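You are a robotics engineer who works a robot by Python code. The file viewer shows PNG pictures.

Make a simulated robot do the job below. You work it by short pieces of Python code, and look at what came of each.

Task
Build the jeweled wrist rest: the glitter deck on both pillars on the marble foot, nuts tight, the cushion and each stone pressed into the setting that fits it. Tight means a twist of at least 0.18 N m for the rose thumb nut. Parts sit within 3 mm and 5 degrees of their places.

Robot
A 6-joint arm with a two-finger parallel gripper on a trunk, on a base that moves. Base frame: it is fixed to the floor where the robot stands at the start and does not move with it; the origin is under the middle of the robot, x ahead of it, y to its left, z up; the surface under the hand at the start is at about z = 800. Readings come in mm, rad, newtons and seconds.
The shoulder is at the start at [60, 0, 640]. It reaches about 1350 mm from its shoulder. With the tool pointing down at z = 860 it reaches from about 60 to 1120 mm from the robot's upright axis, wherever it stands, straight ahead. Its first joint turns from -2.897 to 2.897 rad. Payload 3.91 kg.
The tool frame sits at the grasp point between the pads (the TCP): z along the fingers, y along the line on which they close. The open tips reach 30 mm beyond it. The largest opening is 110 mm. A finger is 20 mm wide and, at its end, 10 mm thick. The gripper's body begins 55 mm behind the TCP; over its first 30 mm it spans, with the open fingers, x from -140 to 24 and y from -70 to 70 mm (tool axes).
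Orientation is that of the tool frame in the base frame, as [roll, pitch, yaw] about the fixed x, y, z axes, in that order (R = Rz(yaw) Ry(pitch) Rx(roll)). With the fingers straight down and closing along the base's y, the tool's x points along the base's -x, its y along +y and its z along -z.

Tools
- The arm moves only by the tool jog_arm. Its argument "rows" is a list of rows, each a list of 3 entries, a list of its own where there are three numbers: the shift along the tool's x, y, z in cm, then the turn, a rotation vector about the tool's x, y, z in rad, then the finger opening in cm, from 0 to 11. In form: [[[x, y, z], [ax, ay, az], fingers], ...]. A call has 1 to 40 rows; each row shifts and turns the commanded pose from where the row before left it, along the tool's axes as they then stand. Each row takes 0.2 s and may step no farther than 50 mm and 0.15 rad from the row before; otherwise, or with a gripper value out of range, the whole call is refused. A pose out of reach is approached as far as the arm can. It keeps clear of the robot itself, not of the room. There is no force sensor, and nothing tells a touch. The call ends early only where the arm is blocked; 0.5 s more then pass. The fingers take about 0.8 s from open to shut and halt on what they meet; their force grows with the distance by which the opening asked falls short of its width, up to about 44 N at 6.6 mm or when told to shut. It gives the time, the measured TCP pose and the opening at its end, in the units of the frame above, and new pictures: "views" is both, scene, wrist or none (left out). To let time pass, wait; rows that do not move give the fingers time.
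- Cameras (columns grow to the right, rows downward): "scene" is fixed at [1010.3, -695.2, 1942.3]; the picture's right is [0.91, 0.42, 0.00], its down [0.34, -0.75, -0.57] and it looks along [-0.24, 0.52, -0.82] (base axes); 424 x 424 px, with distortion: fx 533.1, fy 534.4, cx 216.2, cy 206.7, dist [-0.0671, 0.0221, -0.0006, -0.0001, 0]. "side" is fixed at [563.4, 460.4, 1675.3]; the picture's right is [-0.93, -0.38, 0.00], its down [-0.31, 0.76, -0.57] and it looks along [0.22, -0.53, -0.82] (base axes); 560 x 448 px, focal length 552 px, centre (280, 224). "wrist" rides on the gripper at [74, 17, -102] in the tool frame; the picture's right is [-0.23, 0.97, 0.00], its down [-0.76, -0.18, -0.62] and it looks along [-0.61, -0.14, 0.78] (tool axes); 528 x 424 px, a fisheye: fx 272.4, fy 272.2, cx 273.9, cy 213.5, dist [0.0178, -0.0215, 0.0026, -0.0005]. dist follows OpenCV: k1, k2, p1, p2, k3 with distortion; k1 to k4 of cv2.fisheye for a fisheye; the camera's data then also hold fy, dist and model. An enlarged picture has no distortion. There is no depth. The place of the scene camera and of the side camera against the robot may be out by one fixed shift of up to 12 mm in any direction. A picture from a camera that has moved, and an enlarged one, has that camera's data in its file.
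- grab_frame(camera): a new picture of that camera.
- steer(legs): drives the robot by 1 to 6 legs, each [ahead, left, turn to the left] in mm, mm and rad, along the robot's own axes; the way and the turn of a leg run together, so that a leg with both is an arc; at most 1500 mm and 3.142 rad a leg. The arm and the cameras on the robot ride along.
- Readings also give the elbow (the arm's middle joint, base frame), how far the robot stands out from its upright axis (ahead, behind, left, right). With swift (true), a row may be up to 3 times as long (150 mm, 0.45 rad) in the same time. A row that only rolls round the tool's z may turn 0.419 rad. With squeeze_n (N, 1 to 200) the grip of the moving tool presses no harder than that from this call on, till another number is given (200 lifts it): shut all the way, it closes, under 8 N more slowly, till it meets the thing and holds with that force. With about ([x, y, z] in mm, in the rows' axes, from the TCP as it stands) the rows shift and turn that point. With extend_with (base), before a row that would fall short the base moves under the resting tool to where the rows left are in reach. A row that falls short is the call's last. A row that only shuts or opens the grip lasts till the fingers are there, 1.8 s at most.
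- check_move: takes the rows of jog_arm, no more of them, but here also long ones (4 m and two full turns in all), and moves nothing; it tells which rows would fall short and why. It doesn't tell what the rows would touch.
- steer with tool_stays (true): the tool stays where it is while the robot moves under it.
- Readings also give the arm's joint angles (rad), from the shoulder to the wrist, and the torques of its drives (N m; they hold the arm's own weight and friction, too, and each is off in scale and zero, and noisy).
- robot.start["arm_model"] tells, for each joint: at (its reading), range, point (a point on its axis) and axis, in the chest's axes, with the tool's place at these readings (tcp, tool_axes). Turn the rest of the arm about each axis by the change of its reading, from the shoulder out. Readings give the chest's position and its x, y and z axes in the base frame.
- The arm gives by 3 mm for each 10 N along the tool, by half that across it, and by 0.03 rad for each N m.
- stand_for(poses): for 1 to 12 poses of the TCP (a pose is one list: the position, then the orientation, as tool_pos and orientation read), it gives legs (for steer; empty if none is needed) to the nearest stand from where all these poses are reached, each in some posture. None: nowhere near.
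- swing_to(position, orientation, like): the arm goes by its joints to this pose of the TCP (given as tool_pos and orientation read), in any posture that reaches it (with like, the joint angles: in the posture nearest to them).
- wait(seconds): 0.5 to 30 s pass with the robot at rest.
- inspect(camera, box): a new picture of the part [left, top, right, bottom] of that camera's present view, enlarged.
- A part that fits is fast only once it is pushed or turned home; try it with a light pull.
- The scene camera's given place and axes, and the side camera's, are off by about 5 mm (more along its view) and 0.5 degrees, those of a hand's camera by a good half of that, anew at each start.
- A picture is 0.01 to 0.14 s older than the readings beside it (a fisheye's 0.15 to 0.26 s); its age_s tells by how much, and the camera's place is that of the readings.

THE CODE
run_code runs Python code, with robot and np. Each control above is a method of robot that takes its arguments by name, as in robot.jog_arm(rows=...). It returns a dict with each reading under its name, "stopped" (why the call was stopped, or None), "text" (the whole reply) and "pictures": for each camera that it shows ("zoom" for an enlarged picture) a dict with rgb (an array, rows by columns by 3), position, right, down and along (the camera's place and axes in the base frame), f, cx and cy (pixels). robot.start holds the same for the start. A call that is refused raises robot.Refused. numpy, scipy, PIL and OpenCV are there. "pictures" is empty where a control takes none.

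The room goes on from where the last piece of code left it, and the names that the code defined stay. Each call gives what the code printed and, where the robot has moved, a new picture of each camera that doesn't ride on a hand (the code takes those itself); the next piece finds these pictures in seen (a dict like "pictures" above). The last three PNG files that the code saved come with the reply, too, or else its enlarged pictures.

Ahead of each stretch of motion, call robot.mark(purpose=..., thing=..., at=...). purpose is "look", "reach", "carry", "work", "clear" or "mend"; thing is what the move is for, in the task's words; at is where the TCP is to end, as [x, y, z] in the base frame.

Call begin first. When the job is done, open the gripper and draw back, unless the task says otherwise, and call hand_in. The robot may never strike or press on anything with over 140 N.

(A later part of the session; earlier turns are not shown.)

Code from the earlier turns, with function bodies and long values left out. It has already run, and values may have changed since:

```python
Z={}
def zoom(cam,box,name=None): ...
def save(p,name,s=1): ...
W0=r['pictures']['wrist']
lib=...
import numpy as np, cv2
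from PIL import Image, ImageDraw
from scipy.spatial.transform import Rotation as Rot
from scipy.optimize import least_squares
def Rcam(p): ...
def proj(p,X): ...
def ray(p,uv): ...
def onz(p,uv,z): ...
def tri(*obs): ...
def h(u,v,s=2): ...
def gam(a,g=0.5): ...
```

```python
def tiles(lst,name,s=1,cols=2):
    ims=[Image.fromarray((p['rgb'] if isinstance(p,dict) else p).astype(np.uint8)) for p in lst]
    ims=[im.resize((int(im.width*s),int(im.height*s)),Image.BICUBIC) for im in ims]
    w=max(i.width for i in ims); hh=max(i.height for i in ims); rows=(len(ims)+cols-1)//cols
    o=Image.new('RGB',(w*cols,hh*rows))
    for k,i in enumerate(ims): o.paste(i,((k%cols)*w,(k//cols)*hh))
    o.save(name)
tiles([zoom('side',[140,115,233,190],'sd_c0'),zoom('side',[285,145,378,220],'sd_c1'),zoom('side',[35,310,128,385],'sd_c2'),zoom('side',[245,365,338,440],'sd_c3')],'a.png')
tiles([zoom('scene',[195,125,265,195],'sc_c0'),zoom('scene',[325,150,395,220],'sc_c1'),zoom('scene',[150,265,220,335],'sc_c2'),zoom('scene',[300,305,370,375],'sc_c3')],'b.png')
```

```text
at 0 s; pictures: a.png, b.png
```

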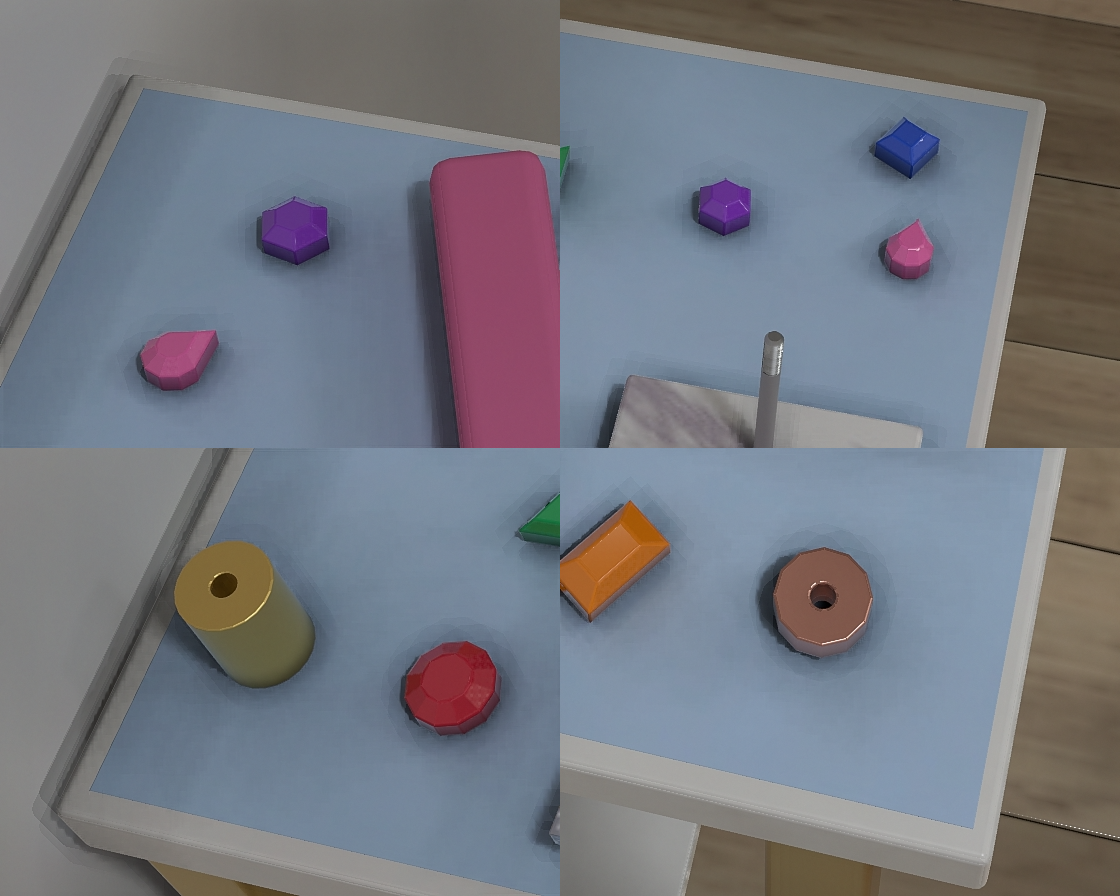

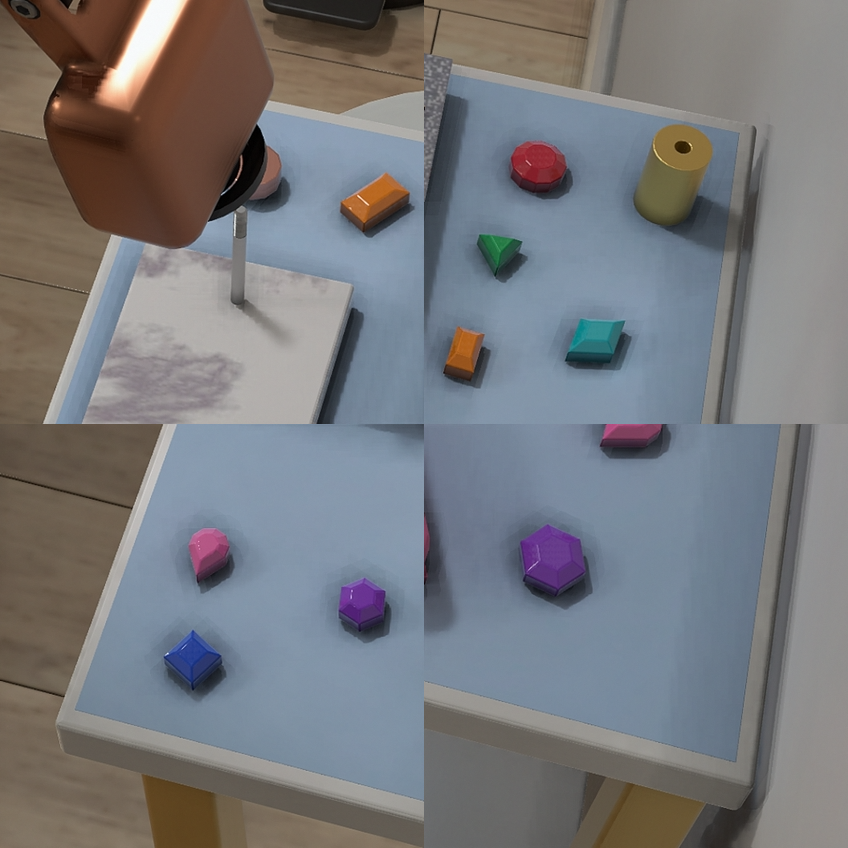

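```python
lib2 = r'''
def corr(p,c):
    """apply correction c=(dt in cam axes, rotvec in cam axes)"""
    q=dict(p); R=Rcam(p)
    q['position']=np.array(p['position'])+R.T@c[:3]
    R2=Rot.from_rotvec(c[3:6]).as_matrix().T@R
    q['right'],q['down'],q['along']=R2
    return q
def camname(p):
    pos=np.array(p['position'])
    if np.linalg.norm(pos-[1010.3,-695.2,1942.3])<1: return 'scene'
    if np.linalg.norm(pos-[563.4,460.4,1675.3])<1: return 'side'
    return 'wrist'
def C(p): return corr(p,CAL[camname(p)])
'''
exec(lib2); open('lib.py','a').write(lib2)
CAL={k:np.zeros(6) for k in ['scene','side','wrist']}
OBS=[]
def ob(name,img,u,v,s=2,w=1.0): OBS.append((name,img,np.array(h(u,v,s)),w))
for n,a,b in [('dk_pm',(462,65),(555,776)),('dk_mm',(817,131),(113,678)),('dk_mp',(607,847),(292,31)),('dk_pp',(193,752),(691,110)),('hole1',(624,139),(343,677)),('hole2',(416,741),(480,111)),('fr_pm',(538,197),(440,593)),('fr_mm',(657,217),(296,564)),('fr_mp',(513,650),(400,161)),('fr_pp',(382,621),(531,187))]:
    w=1 if 'hole' in n else .5
    ob(n,'sd_deck',*a,w=w); ob(n,'sc_deck',*b,w=w)
ob('stud1','sd_c1',773-560,338,1); ob('stud1','sc_foot_near',347,394); ob('stud1','w0_near',757,483)
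ob('ft_pm','sd_c1',629-560,376,1,.4); ob('ft_pm','sc_foot_near',556,707,2,.4); ob('ft_pm','w0_near',722,588,2,.4)
ob('ft_mm','sd_c1',922-560,428,1,.4); ob('ft_mm','sc_foot_near',94,597,2,.4); ob('ft_mm','w0_near',589,245,2,.4)
ob('nut1','sd_foot',363,127); ob('nut1','sc_cush',153,139); ob('nut1','w0_near',880,751)
ob('nut2','sd_c3',822-560,595-448,1); ob('nut2','w0_far',557,426)
ob('mat_mm','sd_c1',1028-560,111,1); ob('mat_mm','sc_c2',75,710-424,1); ob('mat_mm','w0_near',37,412)
ob('mat_pm','sd_c0',143,88,1); ob('mat_pm','sc_c3',737-424,762-424,1)
ob('mat_pp','sd_c2',89,790-448,1); ob('mat_pp','sc_c1',739-424,133,1)
ob('mat_mp','sd_c3',974-560,829-448,1); ob('mat_mp','w0_far',744,128)
ob('pil2','sd_c2',223,584-448,1); ob('pil2','sc_c1',682-424,147,1)
ob('stud2','sd_foot',489,565); ob('stud2','w0_far',384,628); ob('stud2','sc_c0',241,209,1,.5)
ob('ft_pp','sd_foot',365,650,2,.4); ob('ft_pp','w0_far',332,724,2,.4); ob('ft_pp','sc_c0',352,284,1,.4)
ob('ft_mp','sd_foot',588,699,2,.4); ob('ft_mp','w0_far',346,385,2,.4)
ob('dk_mp','w0_far',643,765,2,.5); ob('hole2','w0_far',545,980); ob('fr_mp','w0_far',458,966,2,.5)
ob('dk_mm','w0_deck',247,371,2,.5); ob('dk_pm','w0_deck',387,951,2,.5); ob('hole1','w0_deck',424,650)
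def BA(extra=None,verbose=True):
    names=sorted({o[0] for o in OBS})
    X0=np.array([tri(*[(C(Z[o[1]]),o[2]) for o in OBS if o[0]==n])[0] for n in names])
    idx={n:i for i,n in enumerate(names)}
    def unpack(x): return {'scene':x[0:6]*S6,'side':x[6:12]*S6,'wrist':x[12:18]*S6},x[18:21],x[21:].reshape(-1,3)
    def res(x):
        cal,sh,X=unpack(x); r=[]
        cc={}
        for n,im,uv,w in OBS:
            if im not in cc: cc[im]=corr(Z[im],cal[camname(Z[im])])
            r+=list((proj(cc[im],X[idx[n]])[0]-uv)*w/0.6)
        for k in ['scene','side']:
            R=Rcam(robot.start['pictures'][k]); r+=list((cal[k][:3]-R@sh)/[3,3,6]); r+=list(cal[k][3:]/0.006)
        r+=list(sh/6); r+=list(cal['wrist'][:3]/[1.8,1.8,3]); r+=list(cal['wrist'][3:]/0.0035)
        z=[X[idx[n],2] for n in names if n.startswith('mat')]; r+=list((np.array(z)-np.mean(z))/0.1)
        if extra: r+=list(extra(cal,{n:X[idx[n]] for n in names}))
        return np.array(r)
    x0=np.r_[CAL['scene']/S6,CAL['side']/S6,CAL['wrist']/S6,0,0,0,X0.ravel()]
    s=least_squares(res,x0,loss='soft_l1',f_scale=2)
    cal,sh,X=unpack(s.x)
    if verbose:
        for k in cal: print(k,cal[k][:3],np.degrees(cal[k][3:]))
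        print('shift',sh,'rms',np.sqrt(np.mean(s.fun[:2*len(OBS)]**2)))
        for n in names: print(n,X[idx[n]])
    return cal,{n:X[idx[n]] for n in names},s
S6=np.array([1,1,1,.001,.001,.001])
CAL,P,s=BA()
```

```text
scene [-6.29  9.55  6.12] [ 0.29 -0.36 -0.03]
side [ 6.54  4.19 12.06] [-0.2   0.07  0.02]
wrist [ 0.49  0.62 -1.08] [ 0.02 -0.21 -0.08]
shift [-4.05 -5.05 -9.81] rms 0.40597866105185937
dk_mm [796.27 -33.75 824.83]
dk_mp [750.91 244.11 824.51]
dk_pm [936.23 -10.34 825.42]
dk_pp [890.65 267.61 824.93]
fr_mm [834.58  27.2  831.01]
fr_mp [806.86 198.74 831.8 ]
fr_pm [880.18  36.03 830.62]
fr_pp [852.29 205.94 831.84]
ft_mm [ 671.56 -152.21  818.28]
ft_mp [625.64 130.81 818.16]
ft_pm [ 764.76 -136.65  817.99]
ft_pp [717.82 146.13 818.64]
hole1 [862.93  -2.78 824.94]
hole2 [823.78 236.68 824.92]
mat_mm [ 681.96 -304.72  803.07]
mat_mp [594.04 229.35 803.1 ]
mat_pm [1108.36 -234.98  803.1 ]
mat_pp [1020.69  299.22  803.08]
nut1 [ 824.64 -100.83  817.6 ]
nut2 [649.89 192.71 817.08]
pil2 [999.8  245.67 843.23]
stud1 [ 714.56 -122.67  880.07]
stud2 [675.26 117.36 879.53]
at 0 s; pictures: none, as the robot has not moved
```

```python
save(zoom('scene',[310,50,424,180],'sc_wall'),'a.png',2)
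save(zoom('side',[200,60,310,160],'sd_wall'),'b.png',2)
save(zoom('side',[270,0,400,104],'sd_cop'),'c.png',2)
```

```text
at 0 s; pictures: a.png, b.png, c.png
```

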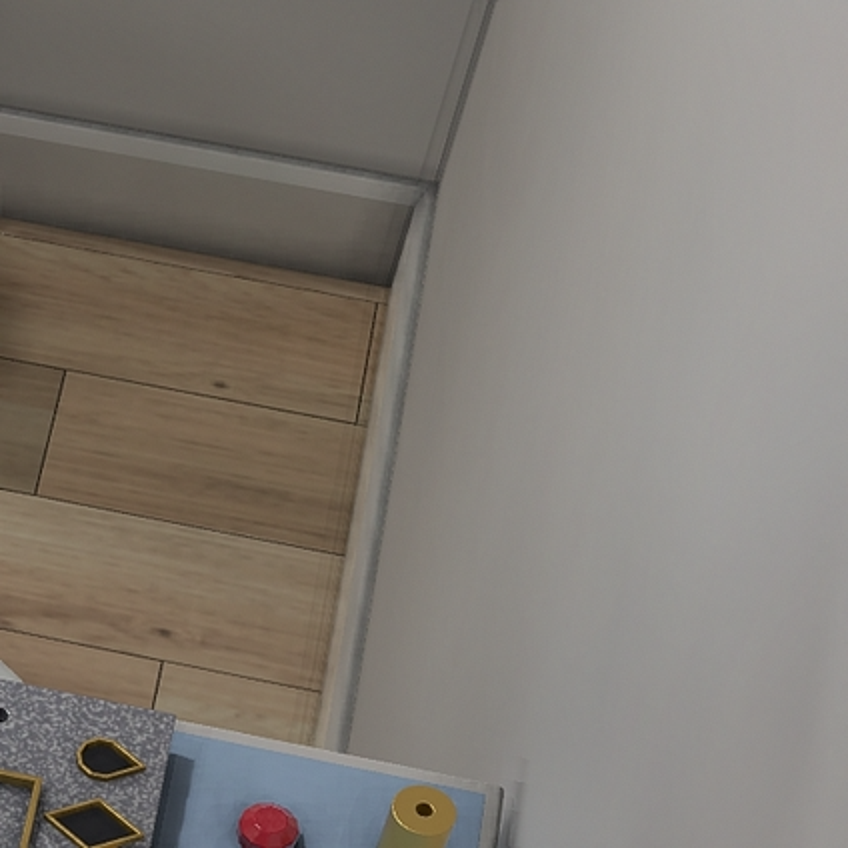

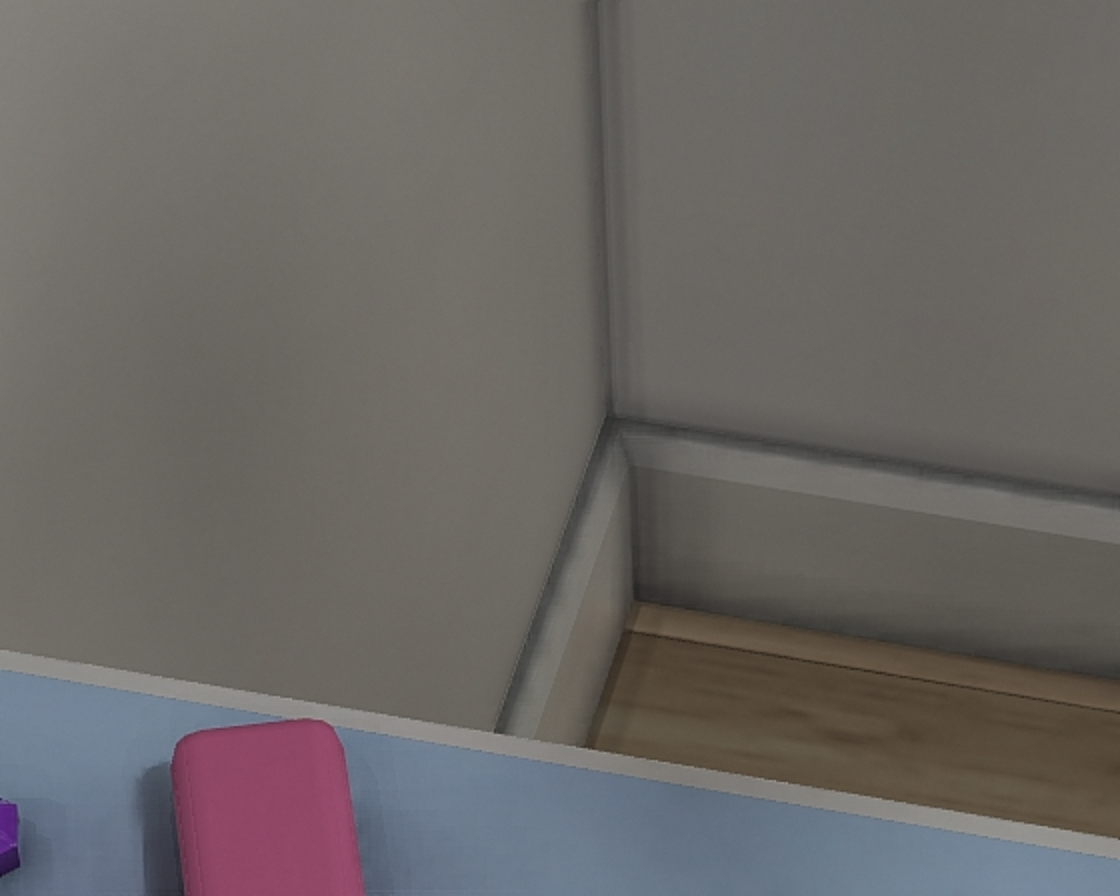

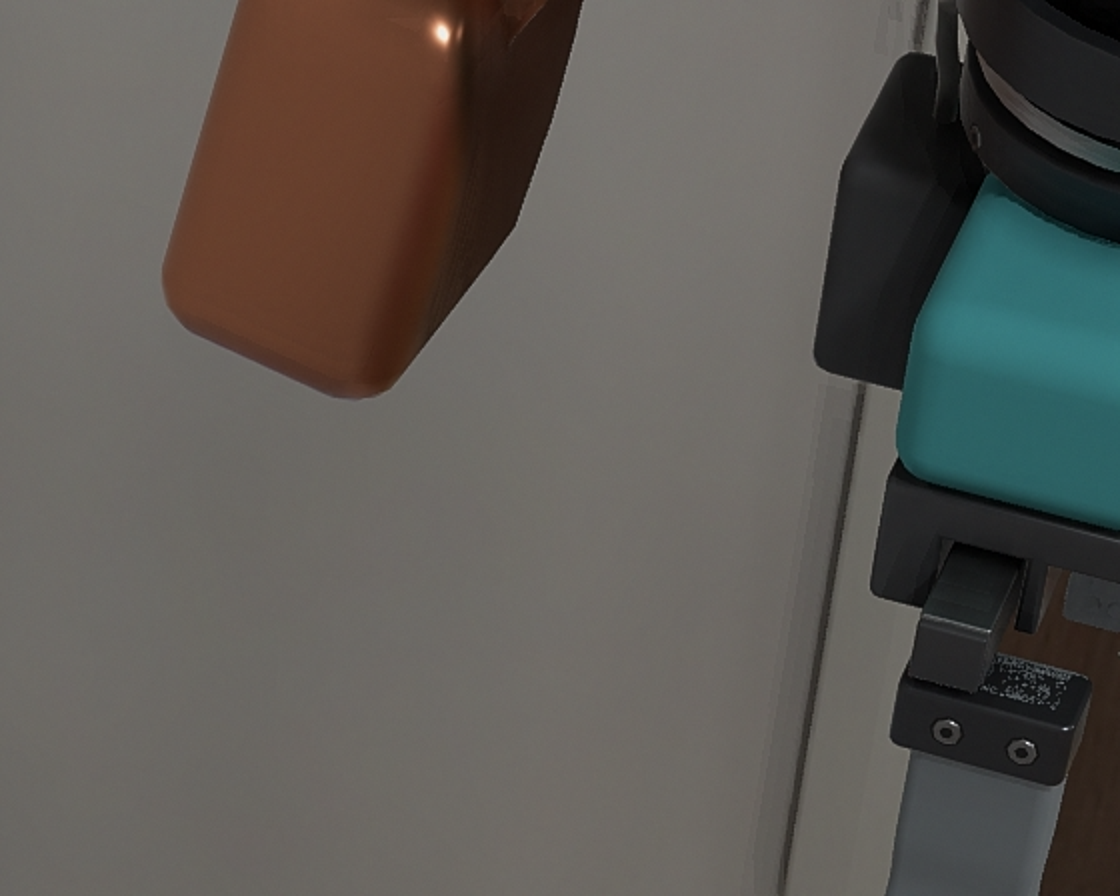

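```python
TA=np.arctan2(*(P['mat_pm']-P['mat_mm'])[[1,0]]); print(np.degrees(TA))
TU=np.array([np.cos(TA),np.sin(TA),0]); TV=np.array([-np.sin(TA),np.cos(TA),0]); TO=P['mat_mm'].copy()
def tb(X): X=np.array(X)-TO; return np.array([X@TU,X@TV,X[2]])
for n in P: print(n,tb(P[n]))
for im,pts in [('sc_wall',[(388,289),(316,745)]),('sd_wall',[(637,601),(588,748)])]:
    for uv in pts: print(im,'floor',tb(onz(C(Z[im]),h(*uv),0)))
# skirting top against wall: height from vertical alignment in v
for zt in [100,120,140,160]:
    print(zt,tb(onz(C(Z['sc_wall']),h(418,206),zt)),tb(onz(C(Z['sc_wall']),h(437,184),zt+15)),tb(onz(C(Z['sd_wall']),h(630,466),zt)),tb(onz(C(Z['sd_wall']),h(611,416),zt+15)))
# wall vertical corner lines
for im,uv in [('sc_wall',(495,0)),('sd_wall',(598,0))]:
    for z in [300,400,500,600]: print(im,z,tb(onz(C(Z[im]),h(*uv),z)))
def toolpose(p):
    "tool pose from a wrist picture (nominal mount)"
    R=Rcam(p).T@MR; return np.array(p['position'])-R@MT,R
R0=Rot.from_euler('xyz',robot.start['orientation']).as_matrix(); p0=np.array(robot.start['tool_pos'])
print(Rcam(W0)@R0, R0.T@(W0['position']-p0))
```

```text
9.289894185484306
dk_mm [156.55 248.96  21.75]
dk_mp [156.64 530.5   21.44]
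dk_pm [298.46 249.48  22.34]
dk_pp [298.34 531.14  21.86]
fr_mm [204.2  302.93  27.94]
fr_mp [204.53 476.69  28.73]
fr_pm [250.63 304.28  27.55]
fr_pp [250.53 476.47  28.76]
ft_mm [ 14.36 152.19  15.2 ]
ft_mp [ 14.73 438.91  15.08]
ft_pm [108.85 152.5   14.92]
ft_pp [108.17 439.15  15.56]
hole1 [227.34 268.77  21.87]
hole2 [227.36 511.41  21.85]
mat_mm [0. 0. 0.]
mat_mp [ -0.55 541.26   0.02]
mat_pm [432.07  -0.     0.03]
mat_pp [431.78 541.35   0.01]
nut1 [173.73 178.19  14.53]
nut2 [ 48.65 496.09  14.01]
pil2 [402.52 491.87  40.16]
stud1 [ 61.56 174.4   77.  ]
stud2 [ 61.53 417.63  76.45]
sc_wall floor [ 429.54 1747.76 -803.07]
sc_wall floor [ 433.77 1256.47 -803.07]
sd_wall floor [ 432.2  -826.4  -803.07]
sd_wall floor [ 431.83 -731.02 -803.07]
100 [ 432.43 1733.66 -703.07] [ 442.46 1744.87 -688.07] [ 429.34 -811.4  -703.07] [ 441.11 -825.2  -688.07]
120 [ 430.5  1709.88 -683.07] [ 440.4  1720.77 -668.07] [ 423.85 -791.17 -683.07] [ 435.42 -804.6  -668.07]
140 [ 428.57 1686.1  -663.07] [ 438.35 1696.67 -648.07] [ 418.37 -770.95 -663.07] [ 429.74 -784.   -648.07]
160 [ 426.65 1662.33 -643.07] [ 436.3  1672.57 -628.07] [ 412.89 -750.72 -643.07] [ 424.05 -763.4  -628.07]
sc_wall 300 [ 443.13 1732.32 -503.07]
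sc_wall 400 [ 431.67 1598.94 -403.07]
sc_wall 500 [ 420.21 1465.56 -303.07]
sc_wall 600 [ 408.75 1332.18 -203.07]
sd_wall 300 [ 454.6  -878.08 -503.07]
sd_wall 400 [ 421.32 -757.21 -403.07]
sd_wall 500 [ 388.03 -636.35 -303.07]
sd_wall 600 [ 354.75 -515.48 -203.07]
[[-0.22  0.97  0.  ]
 [-0.76 -0.17 -0.62]
 [-0.61 -0.14  0.78]] [  74.14   16.47 -101.82]
at 0 s; pictures: none, as the robot has not moved
```

```python
ZT=803.07
def tb(X): X=np.array(X,float); return np.array([(X-TO)@TU,(X-TO)@TV,X[2]])
def bt(u,v,z): return np.array([*(TO+u*TU+v*TV)[:2],z])
SIDE=robot.start['pictures']['side']; SCENE=robot.start['pictures']['scene']
rough={'hexL':(189,153),'dropL':(169,175),'sqL':(147,196),'rhoS':(166,222),'rndS':(151,248),'rhoL':(110,297),'recS':(144,293),'triS':(128,321),'rndL':(110,350),'recL':(253,383),'triL':(281,174),'hexS':(312,179),'sqS':(342,169),'dropS':(343,187),'pil1':(136,212)}
ST0={k:onz(C(SIDE),v,ZT+(6 if k!='pil1' else 20)) for k,v in rough.items()}
def zoom_at(cam,X,half,name=None,base=None):
    b=base or robot.start['pictures'][cam]
    u,v=proj(C(b),X)[0]; H,W=b['rgb'].shape[:2]
    hx=half*(W/H if cam=='side' else 1)
    l=int(round(np.clip(u-hx,0,W-2*hx))); t=int(round(np.clip(v-half,0,H-2*half)))
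    return zoom(cam,[l,t,l+int(2*hx),t+int(2*half)],name)
def crop(p,X,r,s=1):
    u,v=proj(C(p),X)[0]; u=int(u);v=int(v)
    return np.array(Image.fromarray(p['rgb']).crop((u-r,v-r,u+r,v+r)).resize((int(2*r*s),int(2*r*s)),Image.BICUBIC))
for k,X in ST0.items():
    print(k,X,tb(X))
    zoom_at('side',X,36,'sd_'+k); zoom_at('scene',X,35,'sc_'+k)
ks=list(ST0)
tiles([crop(Z['sd_'+k],ST0[k],62,2.4) for k in ks],'a.png',cols=5)
tiles([crop(Z['sc_'+k],ST0[k],52,2.86) for k in ks],'b.png',cols=5)
print(Z['sd_hexL']['f'],Z['sc_hexL']['f'])
```

```text
hexL [1023.58 -191.56  809.07] [355.4   56.53 809.07]
dropL [1033.39 -123.69  809.07] [376.04 121.93 809.07]
sqL [1047.49  -60.42  809.07] [400.17 182.1  809.07]
rhoS [982.96 -19.64 809.07] [343.08 232.76 809.07]
rndS [980.18  41.97 809.07] [350.27 294.01 809.07]
rhoL [995.73 156.28 809.07] [384.08 404.31 809.07]
recS [945.29 127.43 809.07] [329.64 383.98 809.07]
triS [943.48 183.6  809.07] [336.92 439.7  809.07]
rndL [943.88 239.04 809.07] [346.26 494.35 809.07]
recL [706.47 201.42 809.07] [105.9  495.55 809.07]
triL [ 825.86 -210.89  809.07] [157.16  69.37 809.07]
hexS [ 763.57 -222.19  809.07] [ 93.86  68.28 809.07]
sqS [ 716.29 -269.68  809.07] [ 39.53  29.05 809.07]
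dropS [ 699.69 -226.09  809.07] [ 30.19  74.74 809.07]
pil1 [1039.49  -10.88  823.07] [400.28 232.27 823.07]
3433.6 3168.6
at 0 s; pictures: a.png, b.png
```

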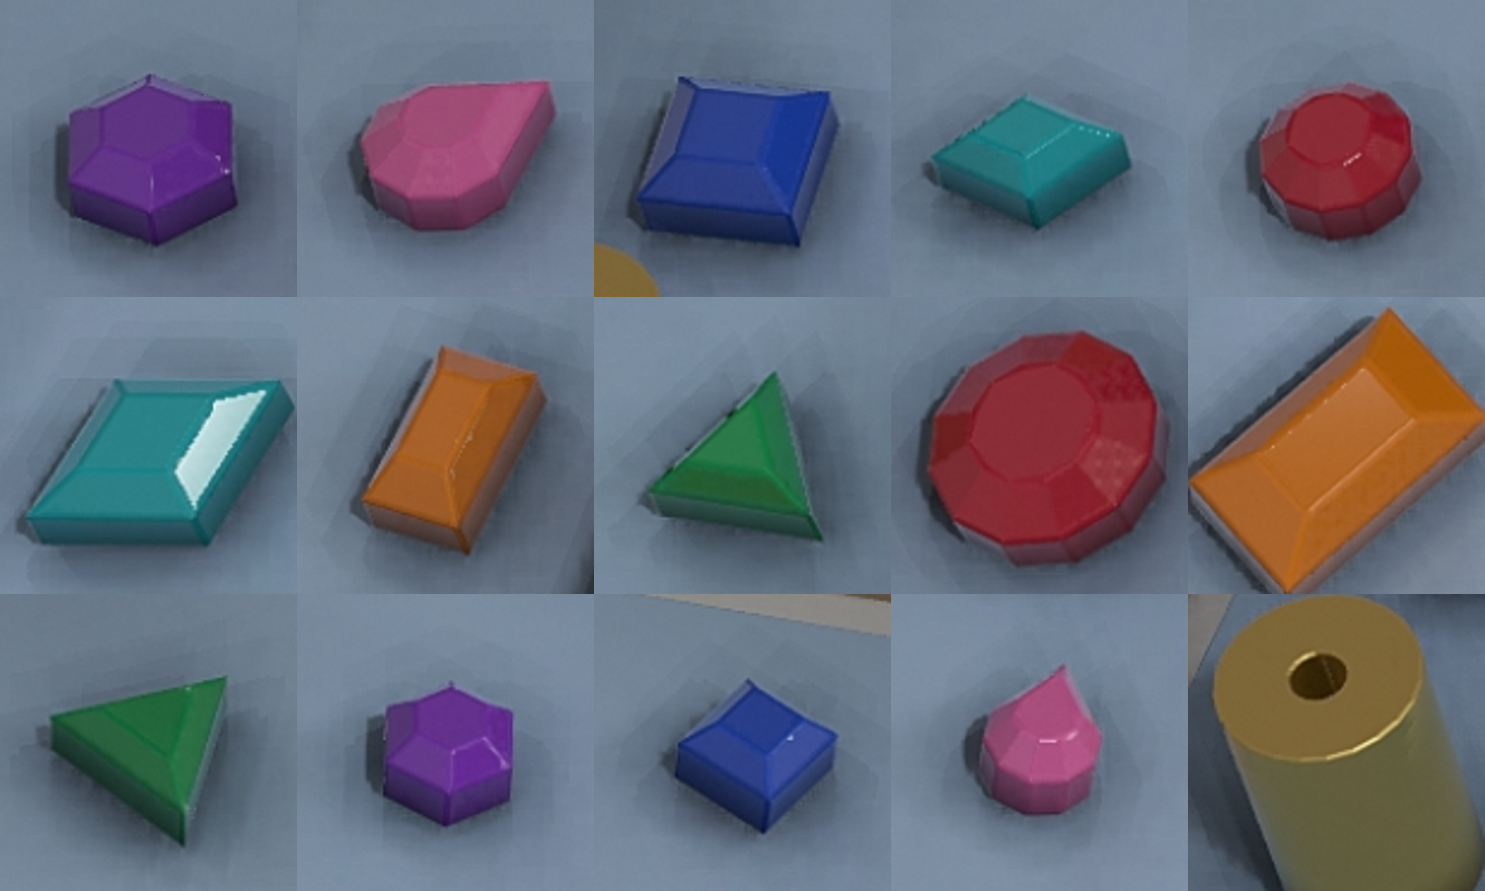

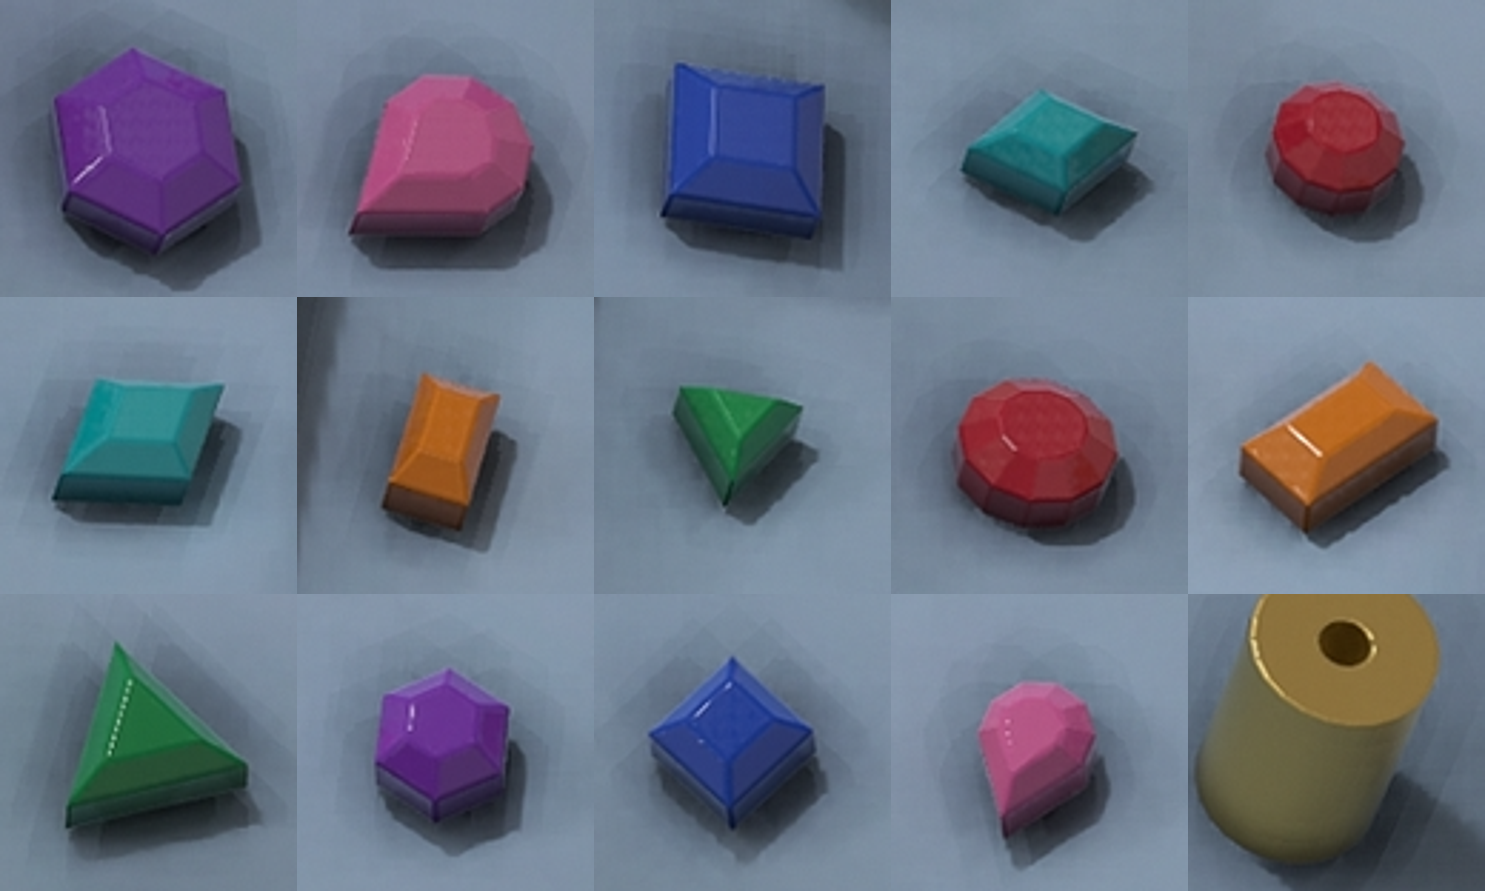

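```python
DK0=(P['hole1']+P['hole2'])/2; d=P['hole2']-P['hole1']; DKA=np.arctan2(d[1],d[0])-np.pi/2
print(DK0,np.degrees(DKA),np.linalg.norm(d))
def Rz(a): return np.array([[np.cos(a),-np.sin(a),0],[np.sin(a),np.cos(a),0],[0,0,1.]])
DT_sd=[];DT_sc=[]
for dv in [-120,-60,0,60,120]:
    for du in [-38,38]:
        X=DK0+Rz(DKA)@[du,dv,0]
        DT_sd.append(zoom_at('side',X,37)); DT_sc.append(zoom_at('scene',X,35))
def rect(ps,O,R,xr,yr,z=0,res=5,cal=True):
    xs=np.arange(xr[0],xr[1],1/res)+.5/res; ys=np.arange(yr[1],yr[0],-1/res)-.5/res
    gx,gy=np.meshgrid(xs,ys); X=np.stack([gx.ravel(),gy.ravel(),np.full(gx.size,z)],1)@R.T+O
    acc=np.zeros(gx.shape+(3,)); ws=np.zeros(gx.shape)
    for p in (ps if isinstance(ps,list) else [ps]):
        uv=proj(C(p) if cal else p,X)-.5; H,W=p['rgb'].shape[:2]
        mx=uv[:,0].reshape(gx.shape).astype(np.float32); my=uv[:,1].reshape(gx.shape).astype(np.float32)
        im=cv2.remap(p['rgb'].astype(np.float32),mx,my,cv2.INTER_CUBIC)
        w=np.clip(np.minimum(np.minimum(mx-2,W-3-mx),np.minimum(my-2,H-3-my)),0,30)
        acc+=im*w[...,None]; ws+=w
    return np.clip(acc/np.maximum(ws,1e-6)[...,None],0,255).astype(np.uint8)
A=rect(DT_sd,DK0,Rz(DKA),(-76,76),(-146,146),3,4); B=rect(DT_sc,DK0,Rz(DKA),(-76,76),(-146,146),3,4)
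tiles([A,B],'a.png')
```

```text
[843.35 116.95 824.93] 9.285769673007923 242.64085439533304
at 0 s; pictures: a.png
```

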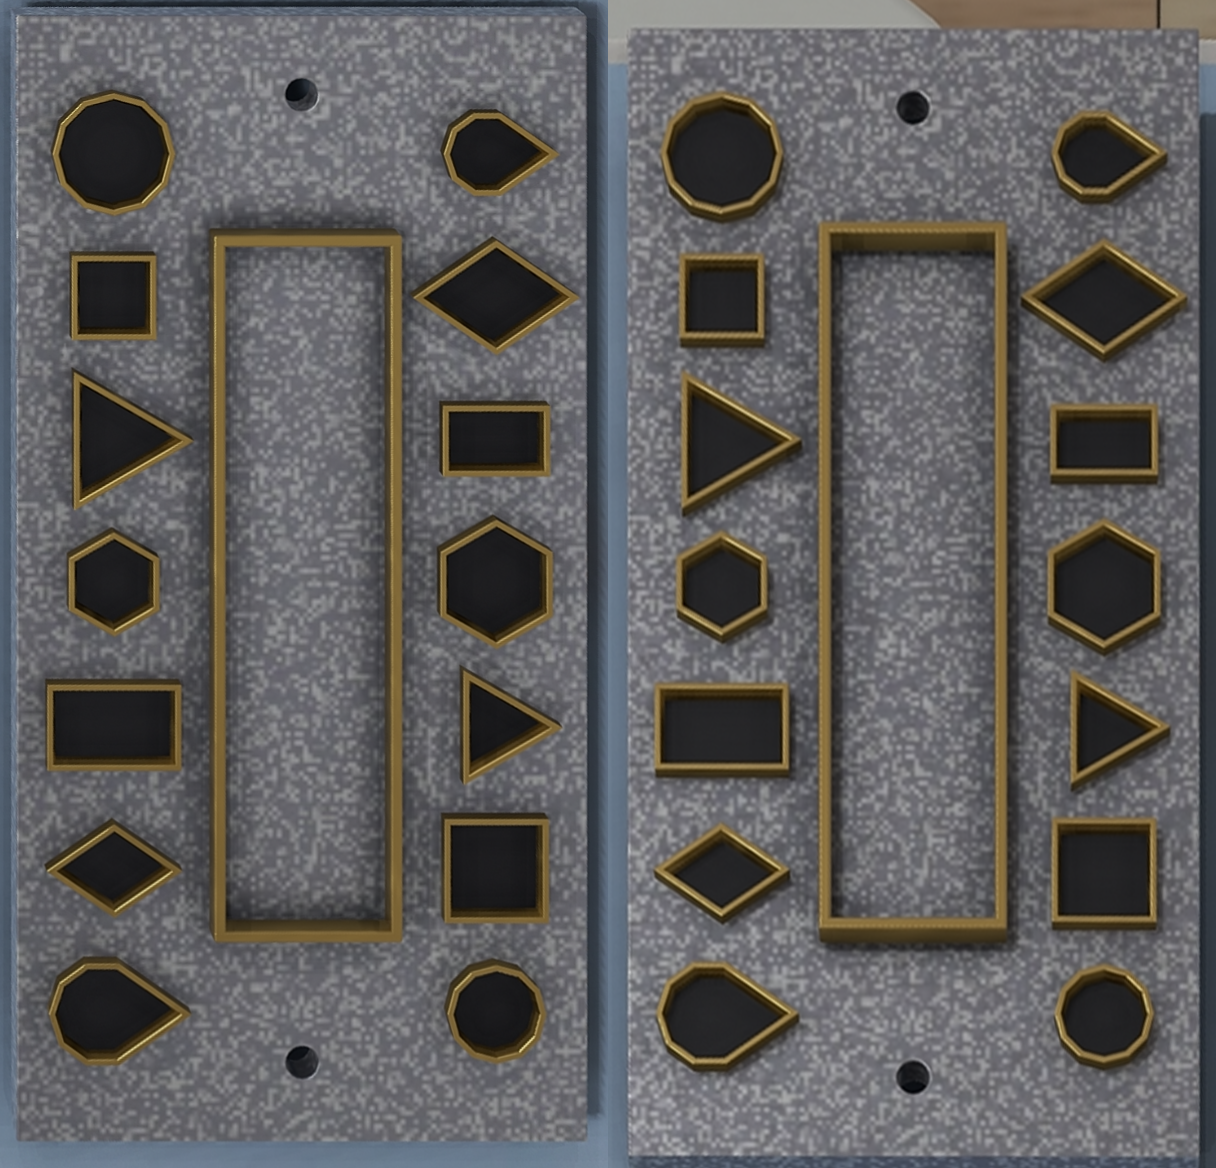

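```python
lib3 = r'''
from scipy.spatial import ConvexHull
from scipy.ndimage import map_coordinates, gaussian_filter
def Rz(a): return np.array([[np.cos(a),-np.sin(a),0],[np.sin(a),np.cos(a),0],[0,0,1.]])
def poly(kind,d):
    a=d[0]
    def ng(n,r,a0): t=a0+np.arange(n)*2*np.pi/n; return r*np.stack([np.cos(t),np.sin(t)],1)
    if kind=='rnd': return ng(12,a,0)
    if kind=='hex': return ng(6,a,np.pi/6)
    if kind=='tri': return ng(3,a,0)
    if kind=='sq': return np.array([[a,a],[-a,a],[-a,-a],[a,-a]])
    if kind=='rec': b=d[1]; return np.array([[a,b],[-a,b],[-a,-b],[a,-b]])
    if kind=='rho': b=d[1]; return np.array([[a,0],[0,b],[-a,0],[0,-b]])
    if kind=='drop':
        t=np.radians(np.linspace(DROPA,360-DROPA,8)); return np.vstack([[d[1],0],a*np.stack([np.cos(t),np.sin(t)],1)])
DROPA=75.
def inset(Q,t):
    n=len(Q); out=[]
    for i in range(n):
        e1=Q[i]-Q[i-1]; e2=Q[(i+1)%n]-Q[i]
        n1=np.array([e1[1],-e1[0]])/np.linalg.norm(e1); n2=np.array([e2[1],-e2[0]])/np.linalg.norm(e2)
        out.append(Q[i]-t*(n1+n2)/(1+n1@n2))
    return np.array(out)
def lift(Q,z): return np.c_[Q,np.full(len(Q),z)]
def stone_verts(kind,d,hg,ht,ins):
    Q=poly(kind,d); return np.vstack([lift(Q,0),lift(Q,hg),lift(inset(Q,ins),ht)])
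def samp(img,pts):
    return np.stack([map_coordinates(img[...,c],[pts[...,1]-.5,pts[...,0]-.5],order=1,mode='nearest') for c in range(img.shape[2])],-1)
def draw(p,polys,X=None,r=60,s=3,col=(255,255,0),pts=None,cal=True):
    q=C(p) if cal else p
    im=Image.fromarray(p['rgb'])
    if X is not None:
        u,v=proj(q,X)[0]; l,t=int(u)-r,int(v)-r; im=im.crop((l,t,l+2*r,t+2*r))
    else: l=t=0
    im=im.resize((int(im.width*s),int(im.height*s)),Image.BICUBIC); dr=ImageDraw.Draw(im)
    for V in polys:
        uv=(proj(q,V)-[l,t])*s-.5; dr.line([tuple(a) for a in uv]+[tuple(uv[0])],fill=col,width=1)
    if pts is not None:
        for a in (np.array(pts)-[l,t])*s-.5: dr.ellipse([a[0]-1,a[1]-1,a[0]+1,a[1]+1],fill=(0,255,255))
    return np.array(im)
'''
exec(lib3); open('lib.py','a').write(lib3)
import re
KIND={k:re.sub('[LS]$','',k) for k in ST0 if k!='pil1'}
def chroma(rgb):
    a=rgb.astype(float)+6; return a/a.sum(-1,keepdims=True)
def seg_contour(p,X,r):
    u,v=proj(C(p),X)[0]; l,t=int(u)-r,int(v)-r
    a=np.array(Image.fromarray(p['rgb']).crop((l,t,l+2*r,t+2*r))); ch=chroma(a)
    bg=np.median(np.r_[ch[0],ch[-1],ch[:,0],ch[:,-1]],0); fg=np.median(ch[r-6:r+6,r-6:r+6].reshape(-1,3),0)
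    d=fg-bg; sc=(ch-bg)@d/(d@d)
    big=cv2.resize(sc.astype(np.float32),None,fx=4,fy=4,interpolation=cv2.INTER_CUBIC)
    m=(big>0.4).astype(np.uint8); n,lab=cv2.connectedComponents(m); m=(lab==lab[4*r,4*r]).astype(np.uint8)
    c=max(cv2.findContours(m,cv2.RETR_EXTERNAL,cv2.CHAIN_APPROX_NONE)[0],key=len)[:,0]
    return (c[::4]+.5)/4+[l,t]
def hull_sd(uv,pts):
    eq=ConvexHull(uv).equations; return (pts@eq[:,:2].T+eq[:,2]).max(1)
CT={k:[(Z[c+k],seg_contour(Z[c+k],ST0[k],r)) for c,r in (('sd_',72),('sc_',55))] for k in KIND}
D0={'hexL':[14],'dropL':[11.5,18],'sqL':[11],'rhoS':[13,8.5],'rndS':[10],'rhoL':[17,11.5],'recS':[11.5,6.5],'triS':[12.5],'rndL':[13],'recL':[14.5,8.5],'triL':[15.5],'hexS':[10.5],'sqS':[8.5],'dropS':[8.5,13.5]}
FIT={}
for k in KIND:
    cams=[(C(p),c) for p,c in CT[k]]
    def res(x):
        V=stone_verts(KIND[k],x[5:],x[3],x[3]+4.5,4.0)@Rz(x[2]).T+[x[0],x[1],ZT+x[4]]
        return np.r_[np.concatenate([hull_sd(proj(q,V),c) for q,c in cams]),x[4]*3]
    best=min((least_squares(res,np.r_[ST0[k][:2],a,6,0,D0[k]],loss='soft_l1',f_scale=.5) for a in np.radians(np.arange(0,360 if KIND[k]=='drop' else 180,30))),key=lambda s:s.cost)
    FIT[k]=best.x; x=best.x
    print(k,x[:2],'yaw-table %.1f'%np.degrees(x[2]-TA),'hg,dz',x[3:5],'dims',x[5:],'rms %.2f'%np.sqrt(np.mean(best.fun**2)))
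def stone_polys(k,x):
    V=stone_verts(KIND[k],x[5:],x[3],x[3]+4.5,4.0)@Rz(x[2]).T+[x[0],x[1],ZT+x[4]]; return np.split(V,3)
tiles([draw(Z['sd_'+k],stone_polys(k,FIT[k]),ST0[k],62,2.4) for k in KIND],'a.png',cols=5)
tiles([draw(Z['sc_'+k],stone_polys(k,FIT[k]),ST0[k],52,2.86) for k in KIND],'b.png',cols=5)
```

```text
hexL [1023.09 -190.86] yaw-table 138.2 hg,dz [6.2  1.33] dims [12.64] rms 0.99
dropL [1034.08 -123.52] yaw-table 230.8 hg,dz [6.54 1.44] dims [10.42 17.06] rms 0.76
sqL [1047.64  -59.4 ] yaw-table 95.3 hg,dz [6.24 0.99] dims [9.88] rms 1.55
rhoS [983.85 -18.59] yaw-table 110.3 hg,dz [7.19 0.94] dims [ 7.67 11.74] rms 1.05
rndS [979.54  42.84] yaw-table 40.3 hg,dz [6.07 1.24] dims [8.98] rms 1.18
rhoL [993.95 157.13] yaw-table 137.0 hg,dz [5.71 1.67] dims [10.94 15.87] rms 0.55
recS [944.58 126.57] yaw-table -5.1 hg,dz [6.   2.11] dims [5.7  9.89] rms 1.15
triS [941.6  185.38] yaw-table 32.8 hg,dz [4.63 4.74] dims [9.87] rms 1.73
rndL [943.44 238.63] yaw-table 1.5 hg,dz [5.9  1.94] dims [12.24] rms 1.66
recL [705.88 202.31] yaw-table -35.0 hg,dz [ 7.22 -4.43] dims [-4.01 10.02] rms 1.00
triL [ 824.96 -210.4 ] yaw-table -1.0 hg,dz [6.79 2.54] dims [13.47] rms 1.93
hexS [ 762.82 -221.89] yaw-table 10.2 hg,dz [6.28 1.25] dims [9.61] rms 1.08
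sqS [ 714.35 -269.38] yaw-table 151.2 hg,dz [7.1  0.97] dims [7.32] rms 1.13
dropS [ 699.21 -225.95] yaw-table 266.8 hg,dz [7.23 0.91] dims [ 7.64 12.37] rms 0.94
at 0 s; pictures: a.png, b.png
```

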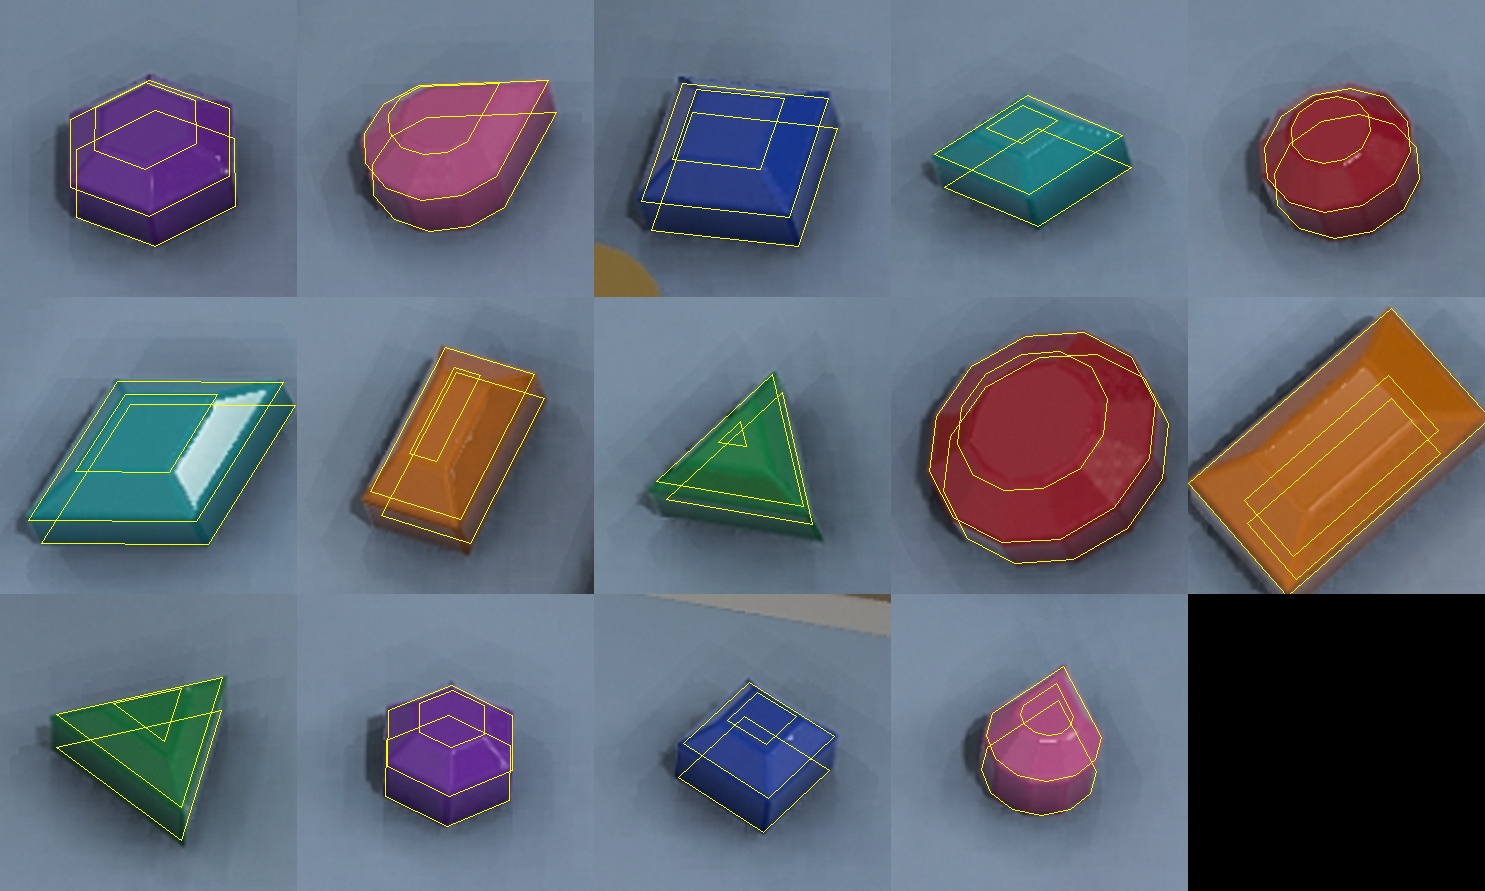

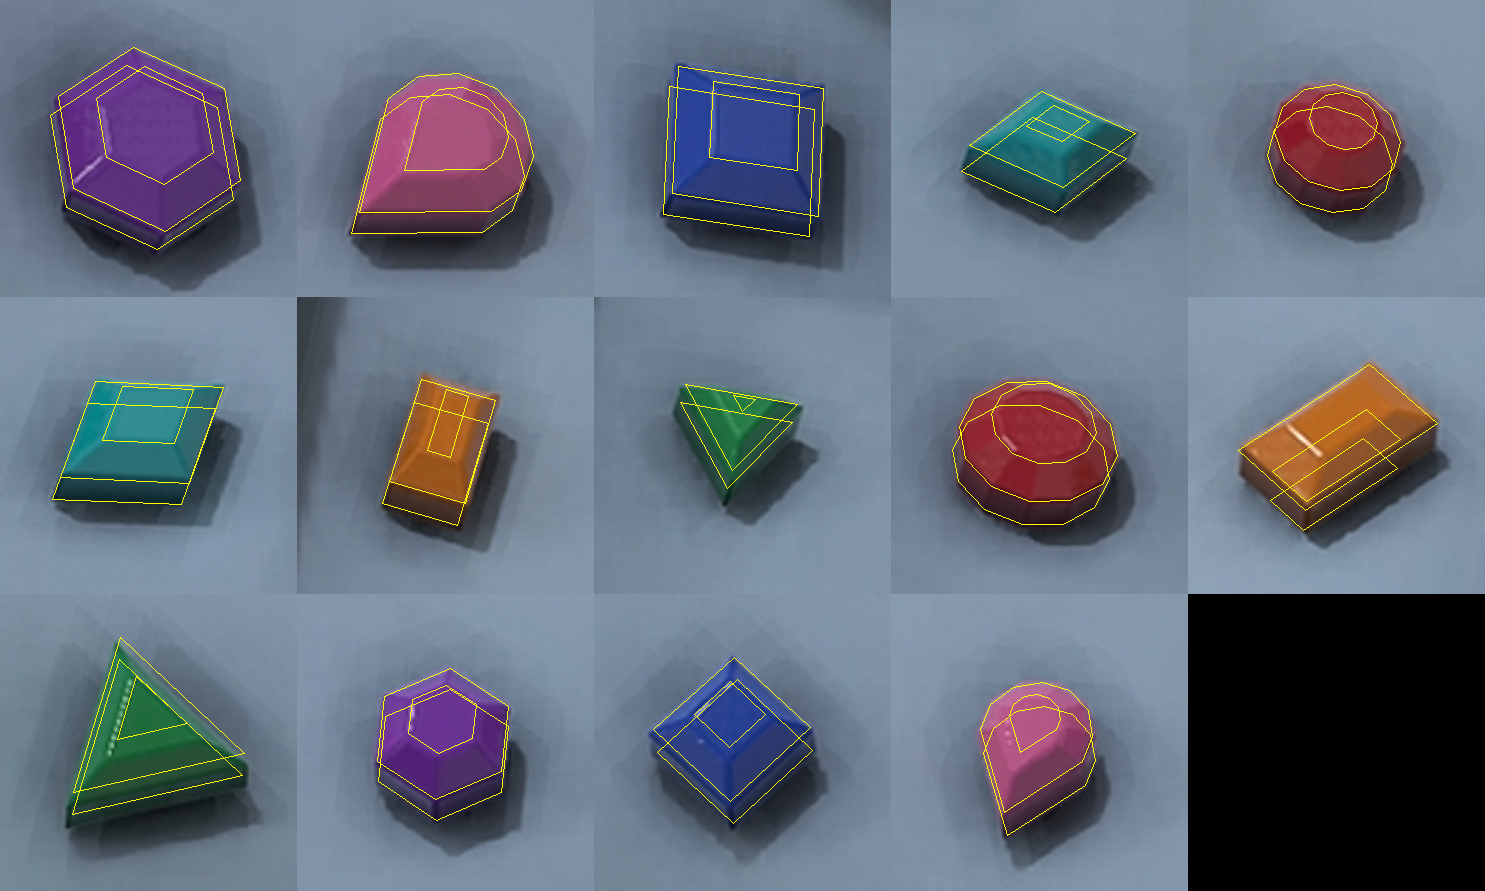

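```python
MT=np.array([74.1,16.5,-101.8]); MR=Rcam(W0)@R0
def box(xr,yr,zr,R=np.eye(3),c=np.zeros(3)): return np.array([[x,y,z] for x in xr for y in yr for z in zr],float)@R.T+c
def boxedges(B): return [B[[0,1,3,2]],B[[4,5,7,6]],B[[0,1,5,4]],B[[2,3,7,6]]]
def cyl(r,z0,z1,axis=2,c=np.zeros(3),n=16):
    t=np.arange(n)*2*np.pi/n; Q=r*np.stack([np.cos(t),np.sin(t)],1); V=np.vstack([lift(Q,z0),lift(Q,z1)])
    return (V if axis==2 else V[:,[0,2,1]])+c
HAND={'rail':box((-21,21),(-60,60),(-55,-70)),'teal':box((-24,24),(-60,60),(-70,-100)),'blk':box((-42,-24),(-20,20),(-62,-100)),
 'cam':box((-14,14),(-14,14),(-27,0),MR.T,MT),'cop':box((-18,18),(-38,38),(-28,28),Rot.from_rotvec([0,np.radians(-12),0]).as_matrix(),np.array([-118,0,-108])),
 'f1':box((-10,10),(55,65),(30,-45)),'f2':box((-10,10),(-55,-65),(30,-45))}
save(zoom('side',[270,0,500,184],'sd_hand'),'c.png'); zoom('scene',[90,20,250,200],'sc_hand')
def handpolys(): 
    L=[e@R0.T+p0 for B in HAND.values() for e in boxedges(B)]
    for V in (cyl(42,-100,-160),cyl(50,-48,48,1,np.array([0,0,-205]))): L+=[v@R0.T+p0 for v in np.split(V,2)]
    return L
save(draw(Z['sd_hand'],handpolys(),s=2),'a.png'); save(draw(Z['sc_hand'],handpolys(),s=2.5),'b.png')
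```

```text
at 0 s; pictures: c.png, a.png, b.png
```

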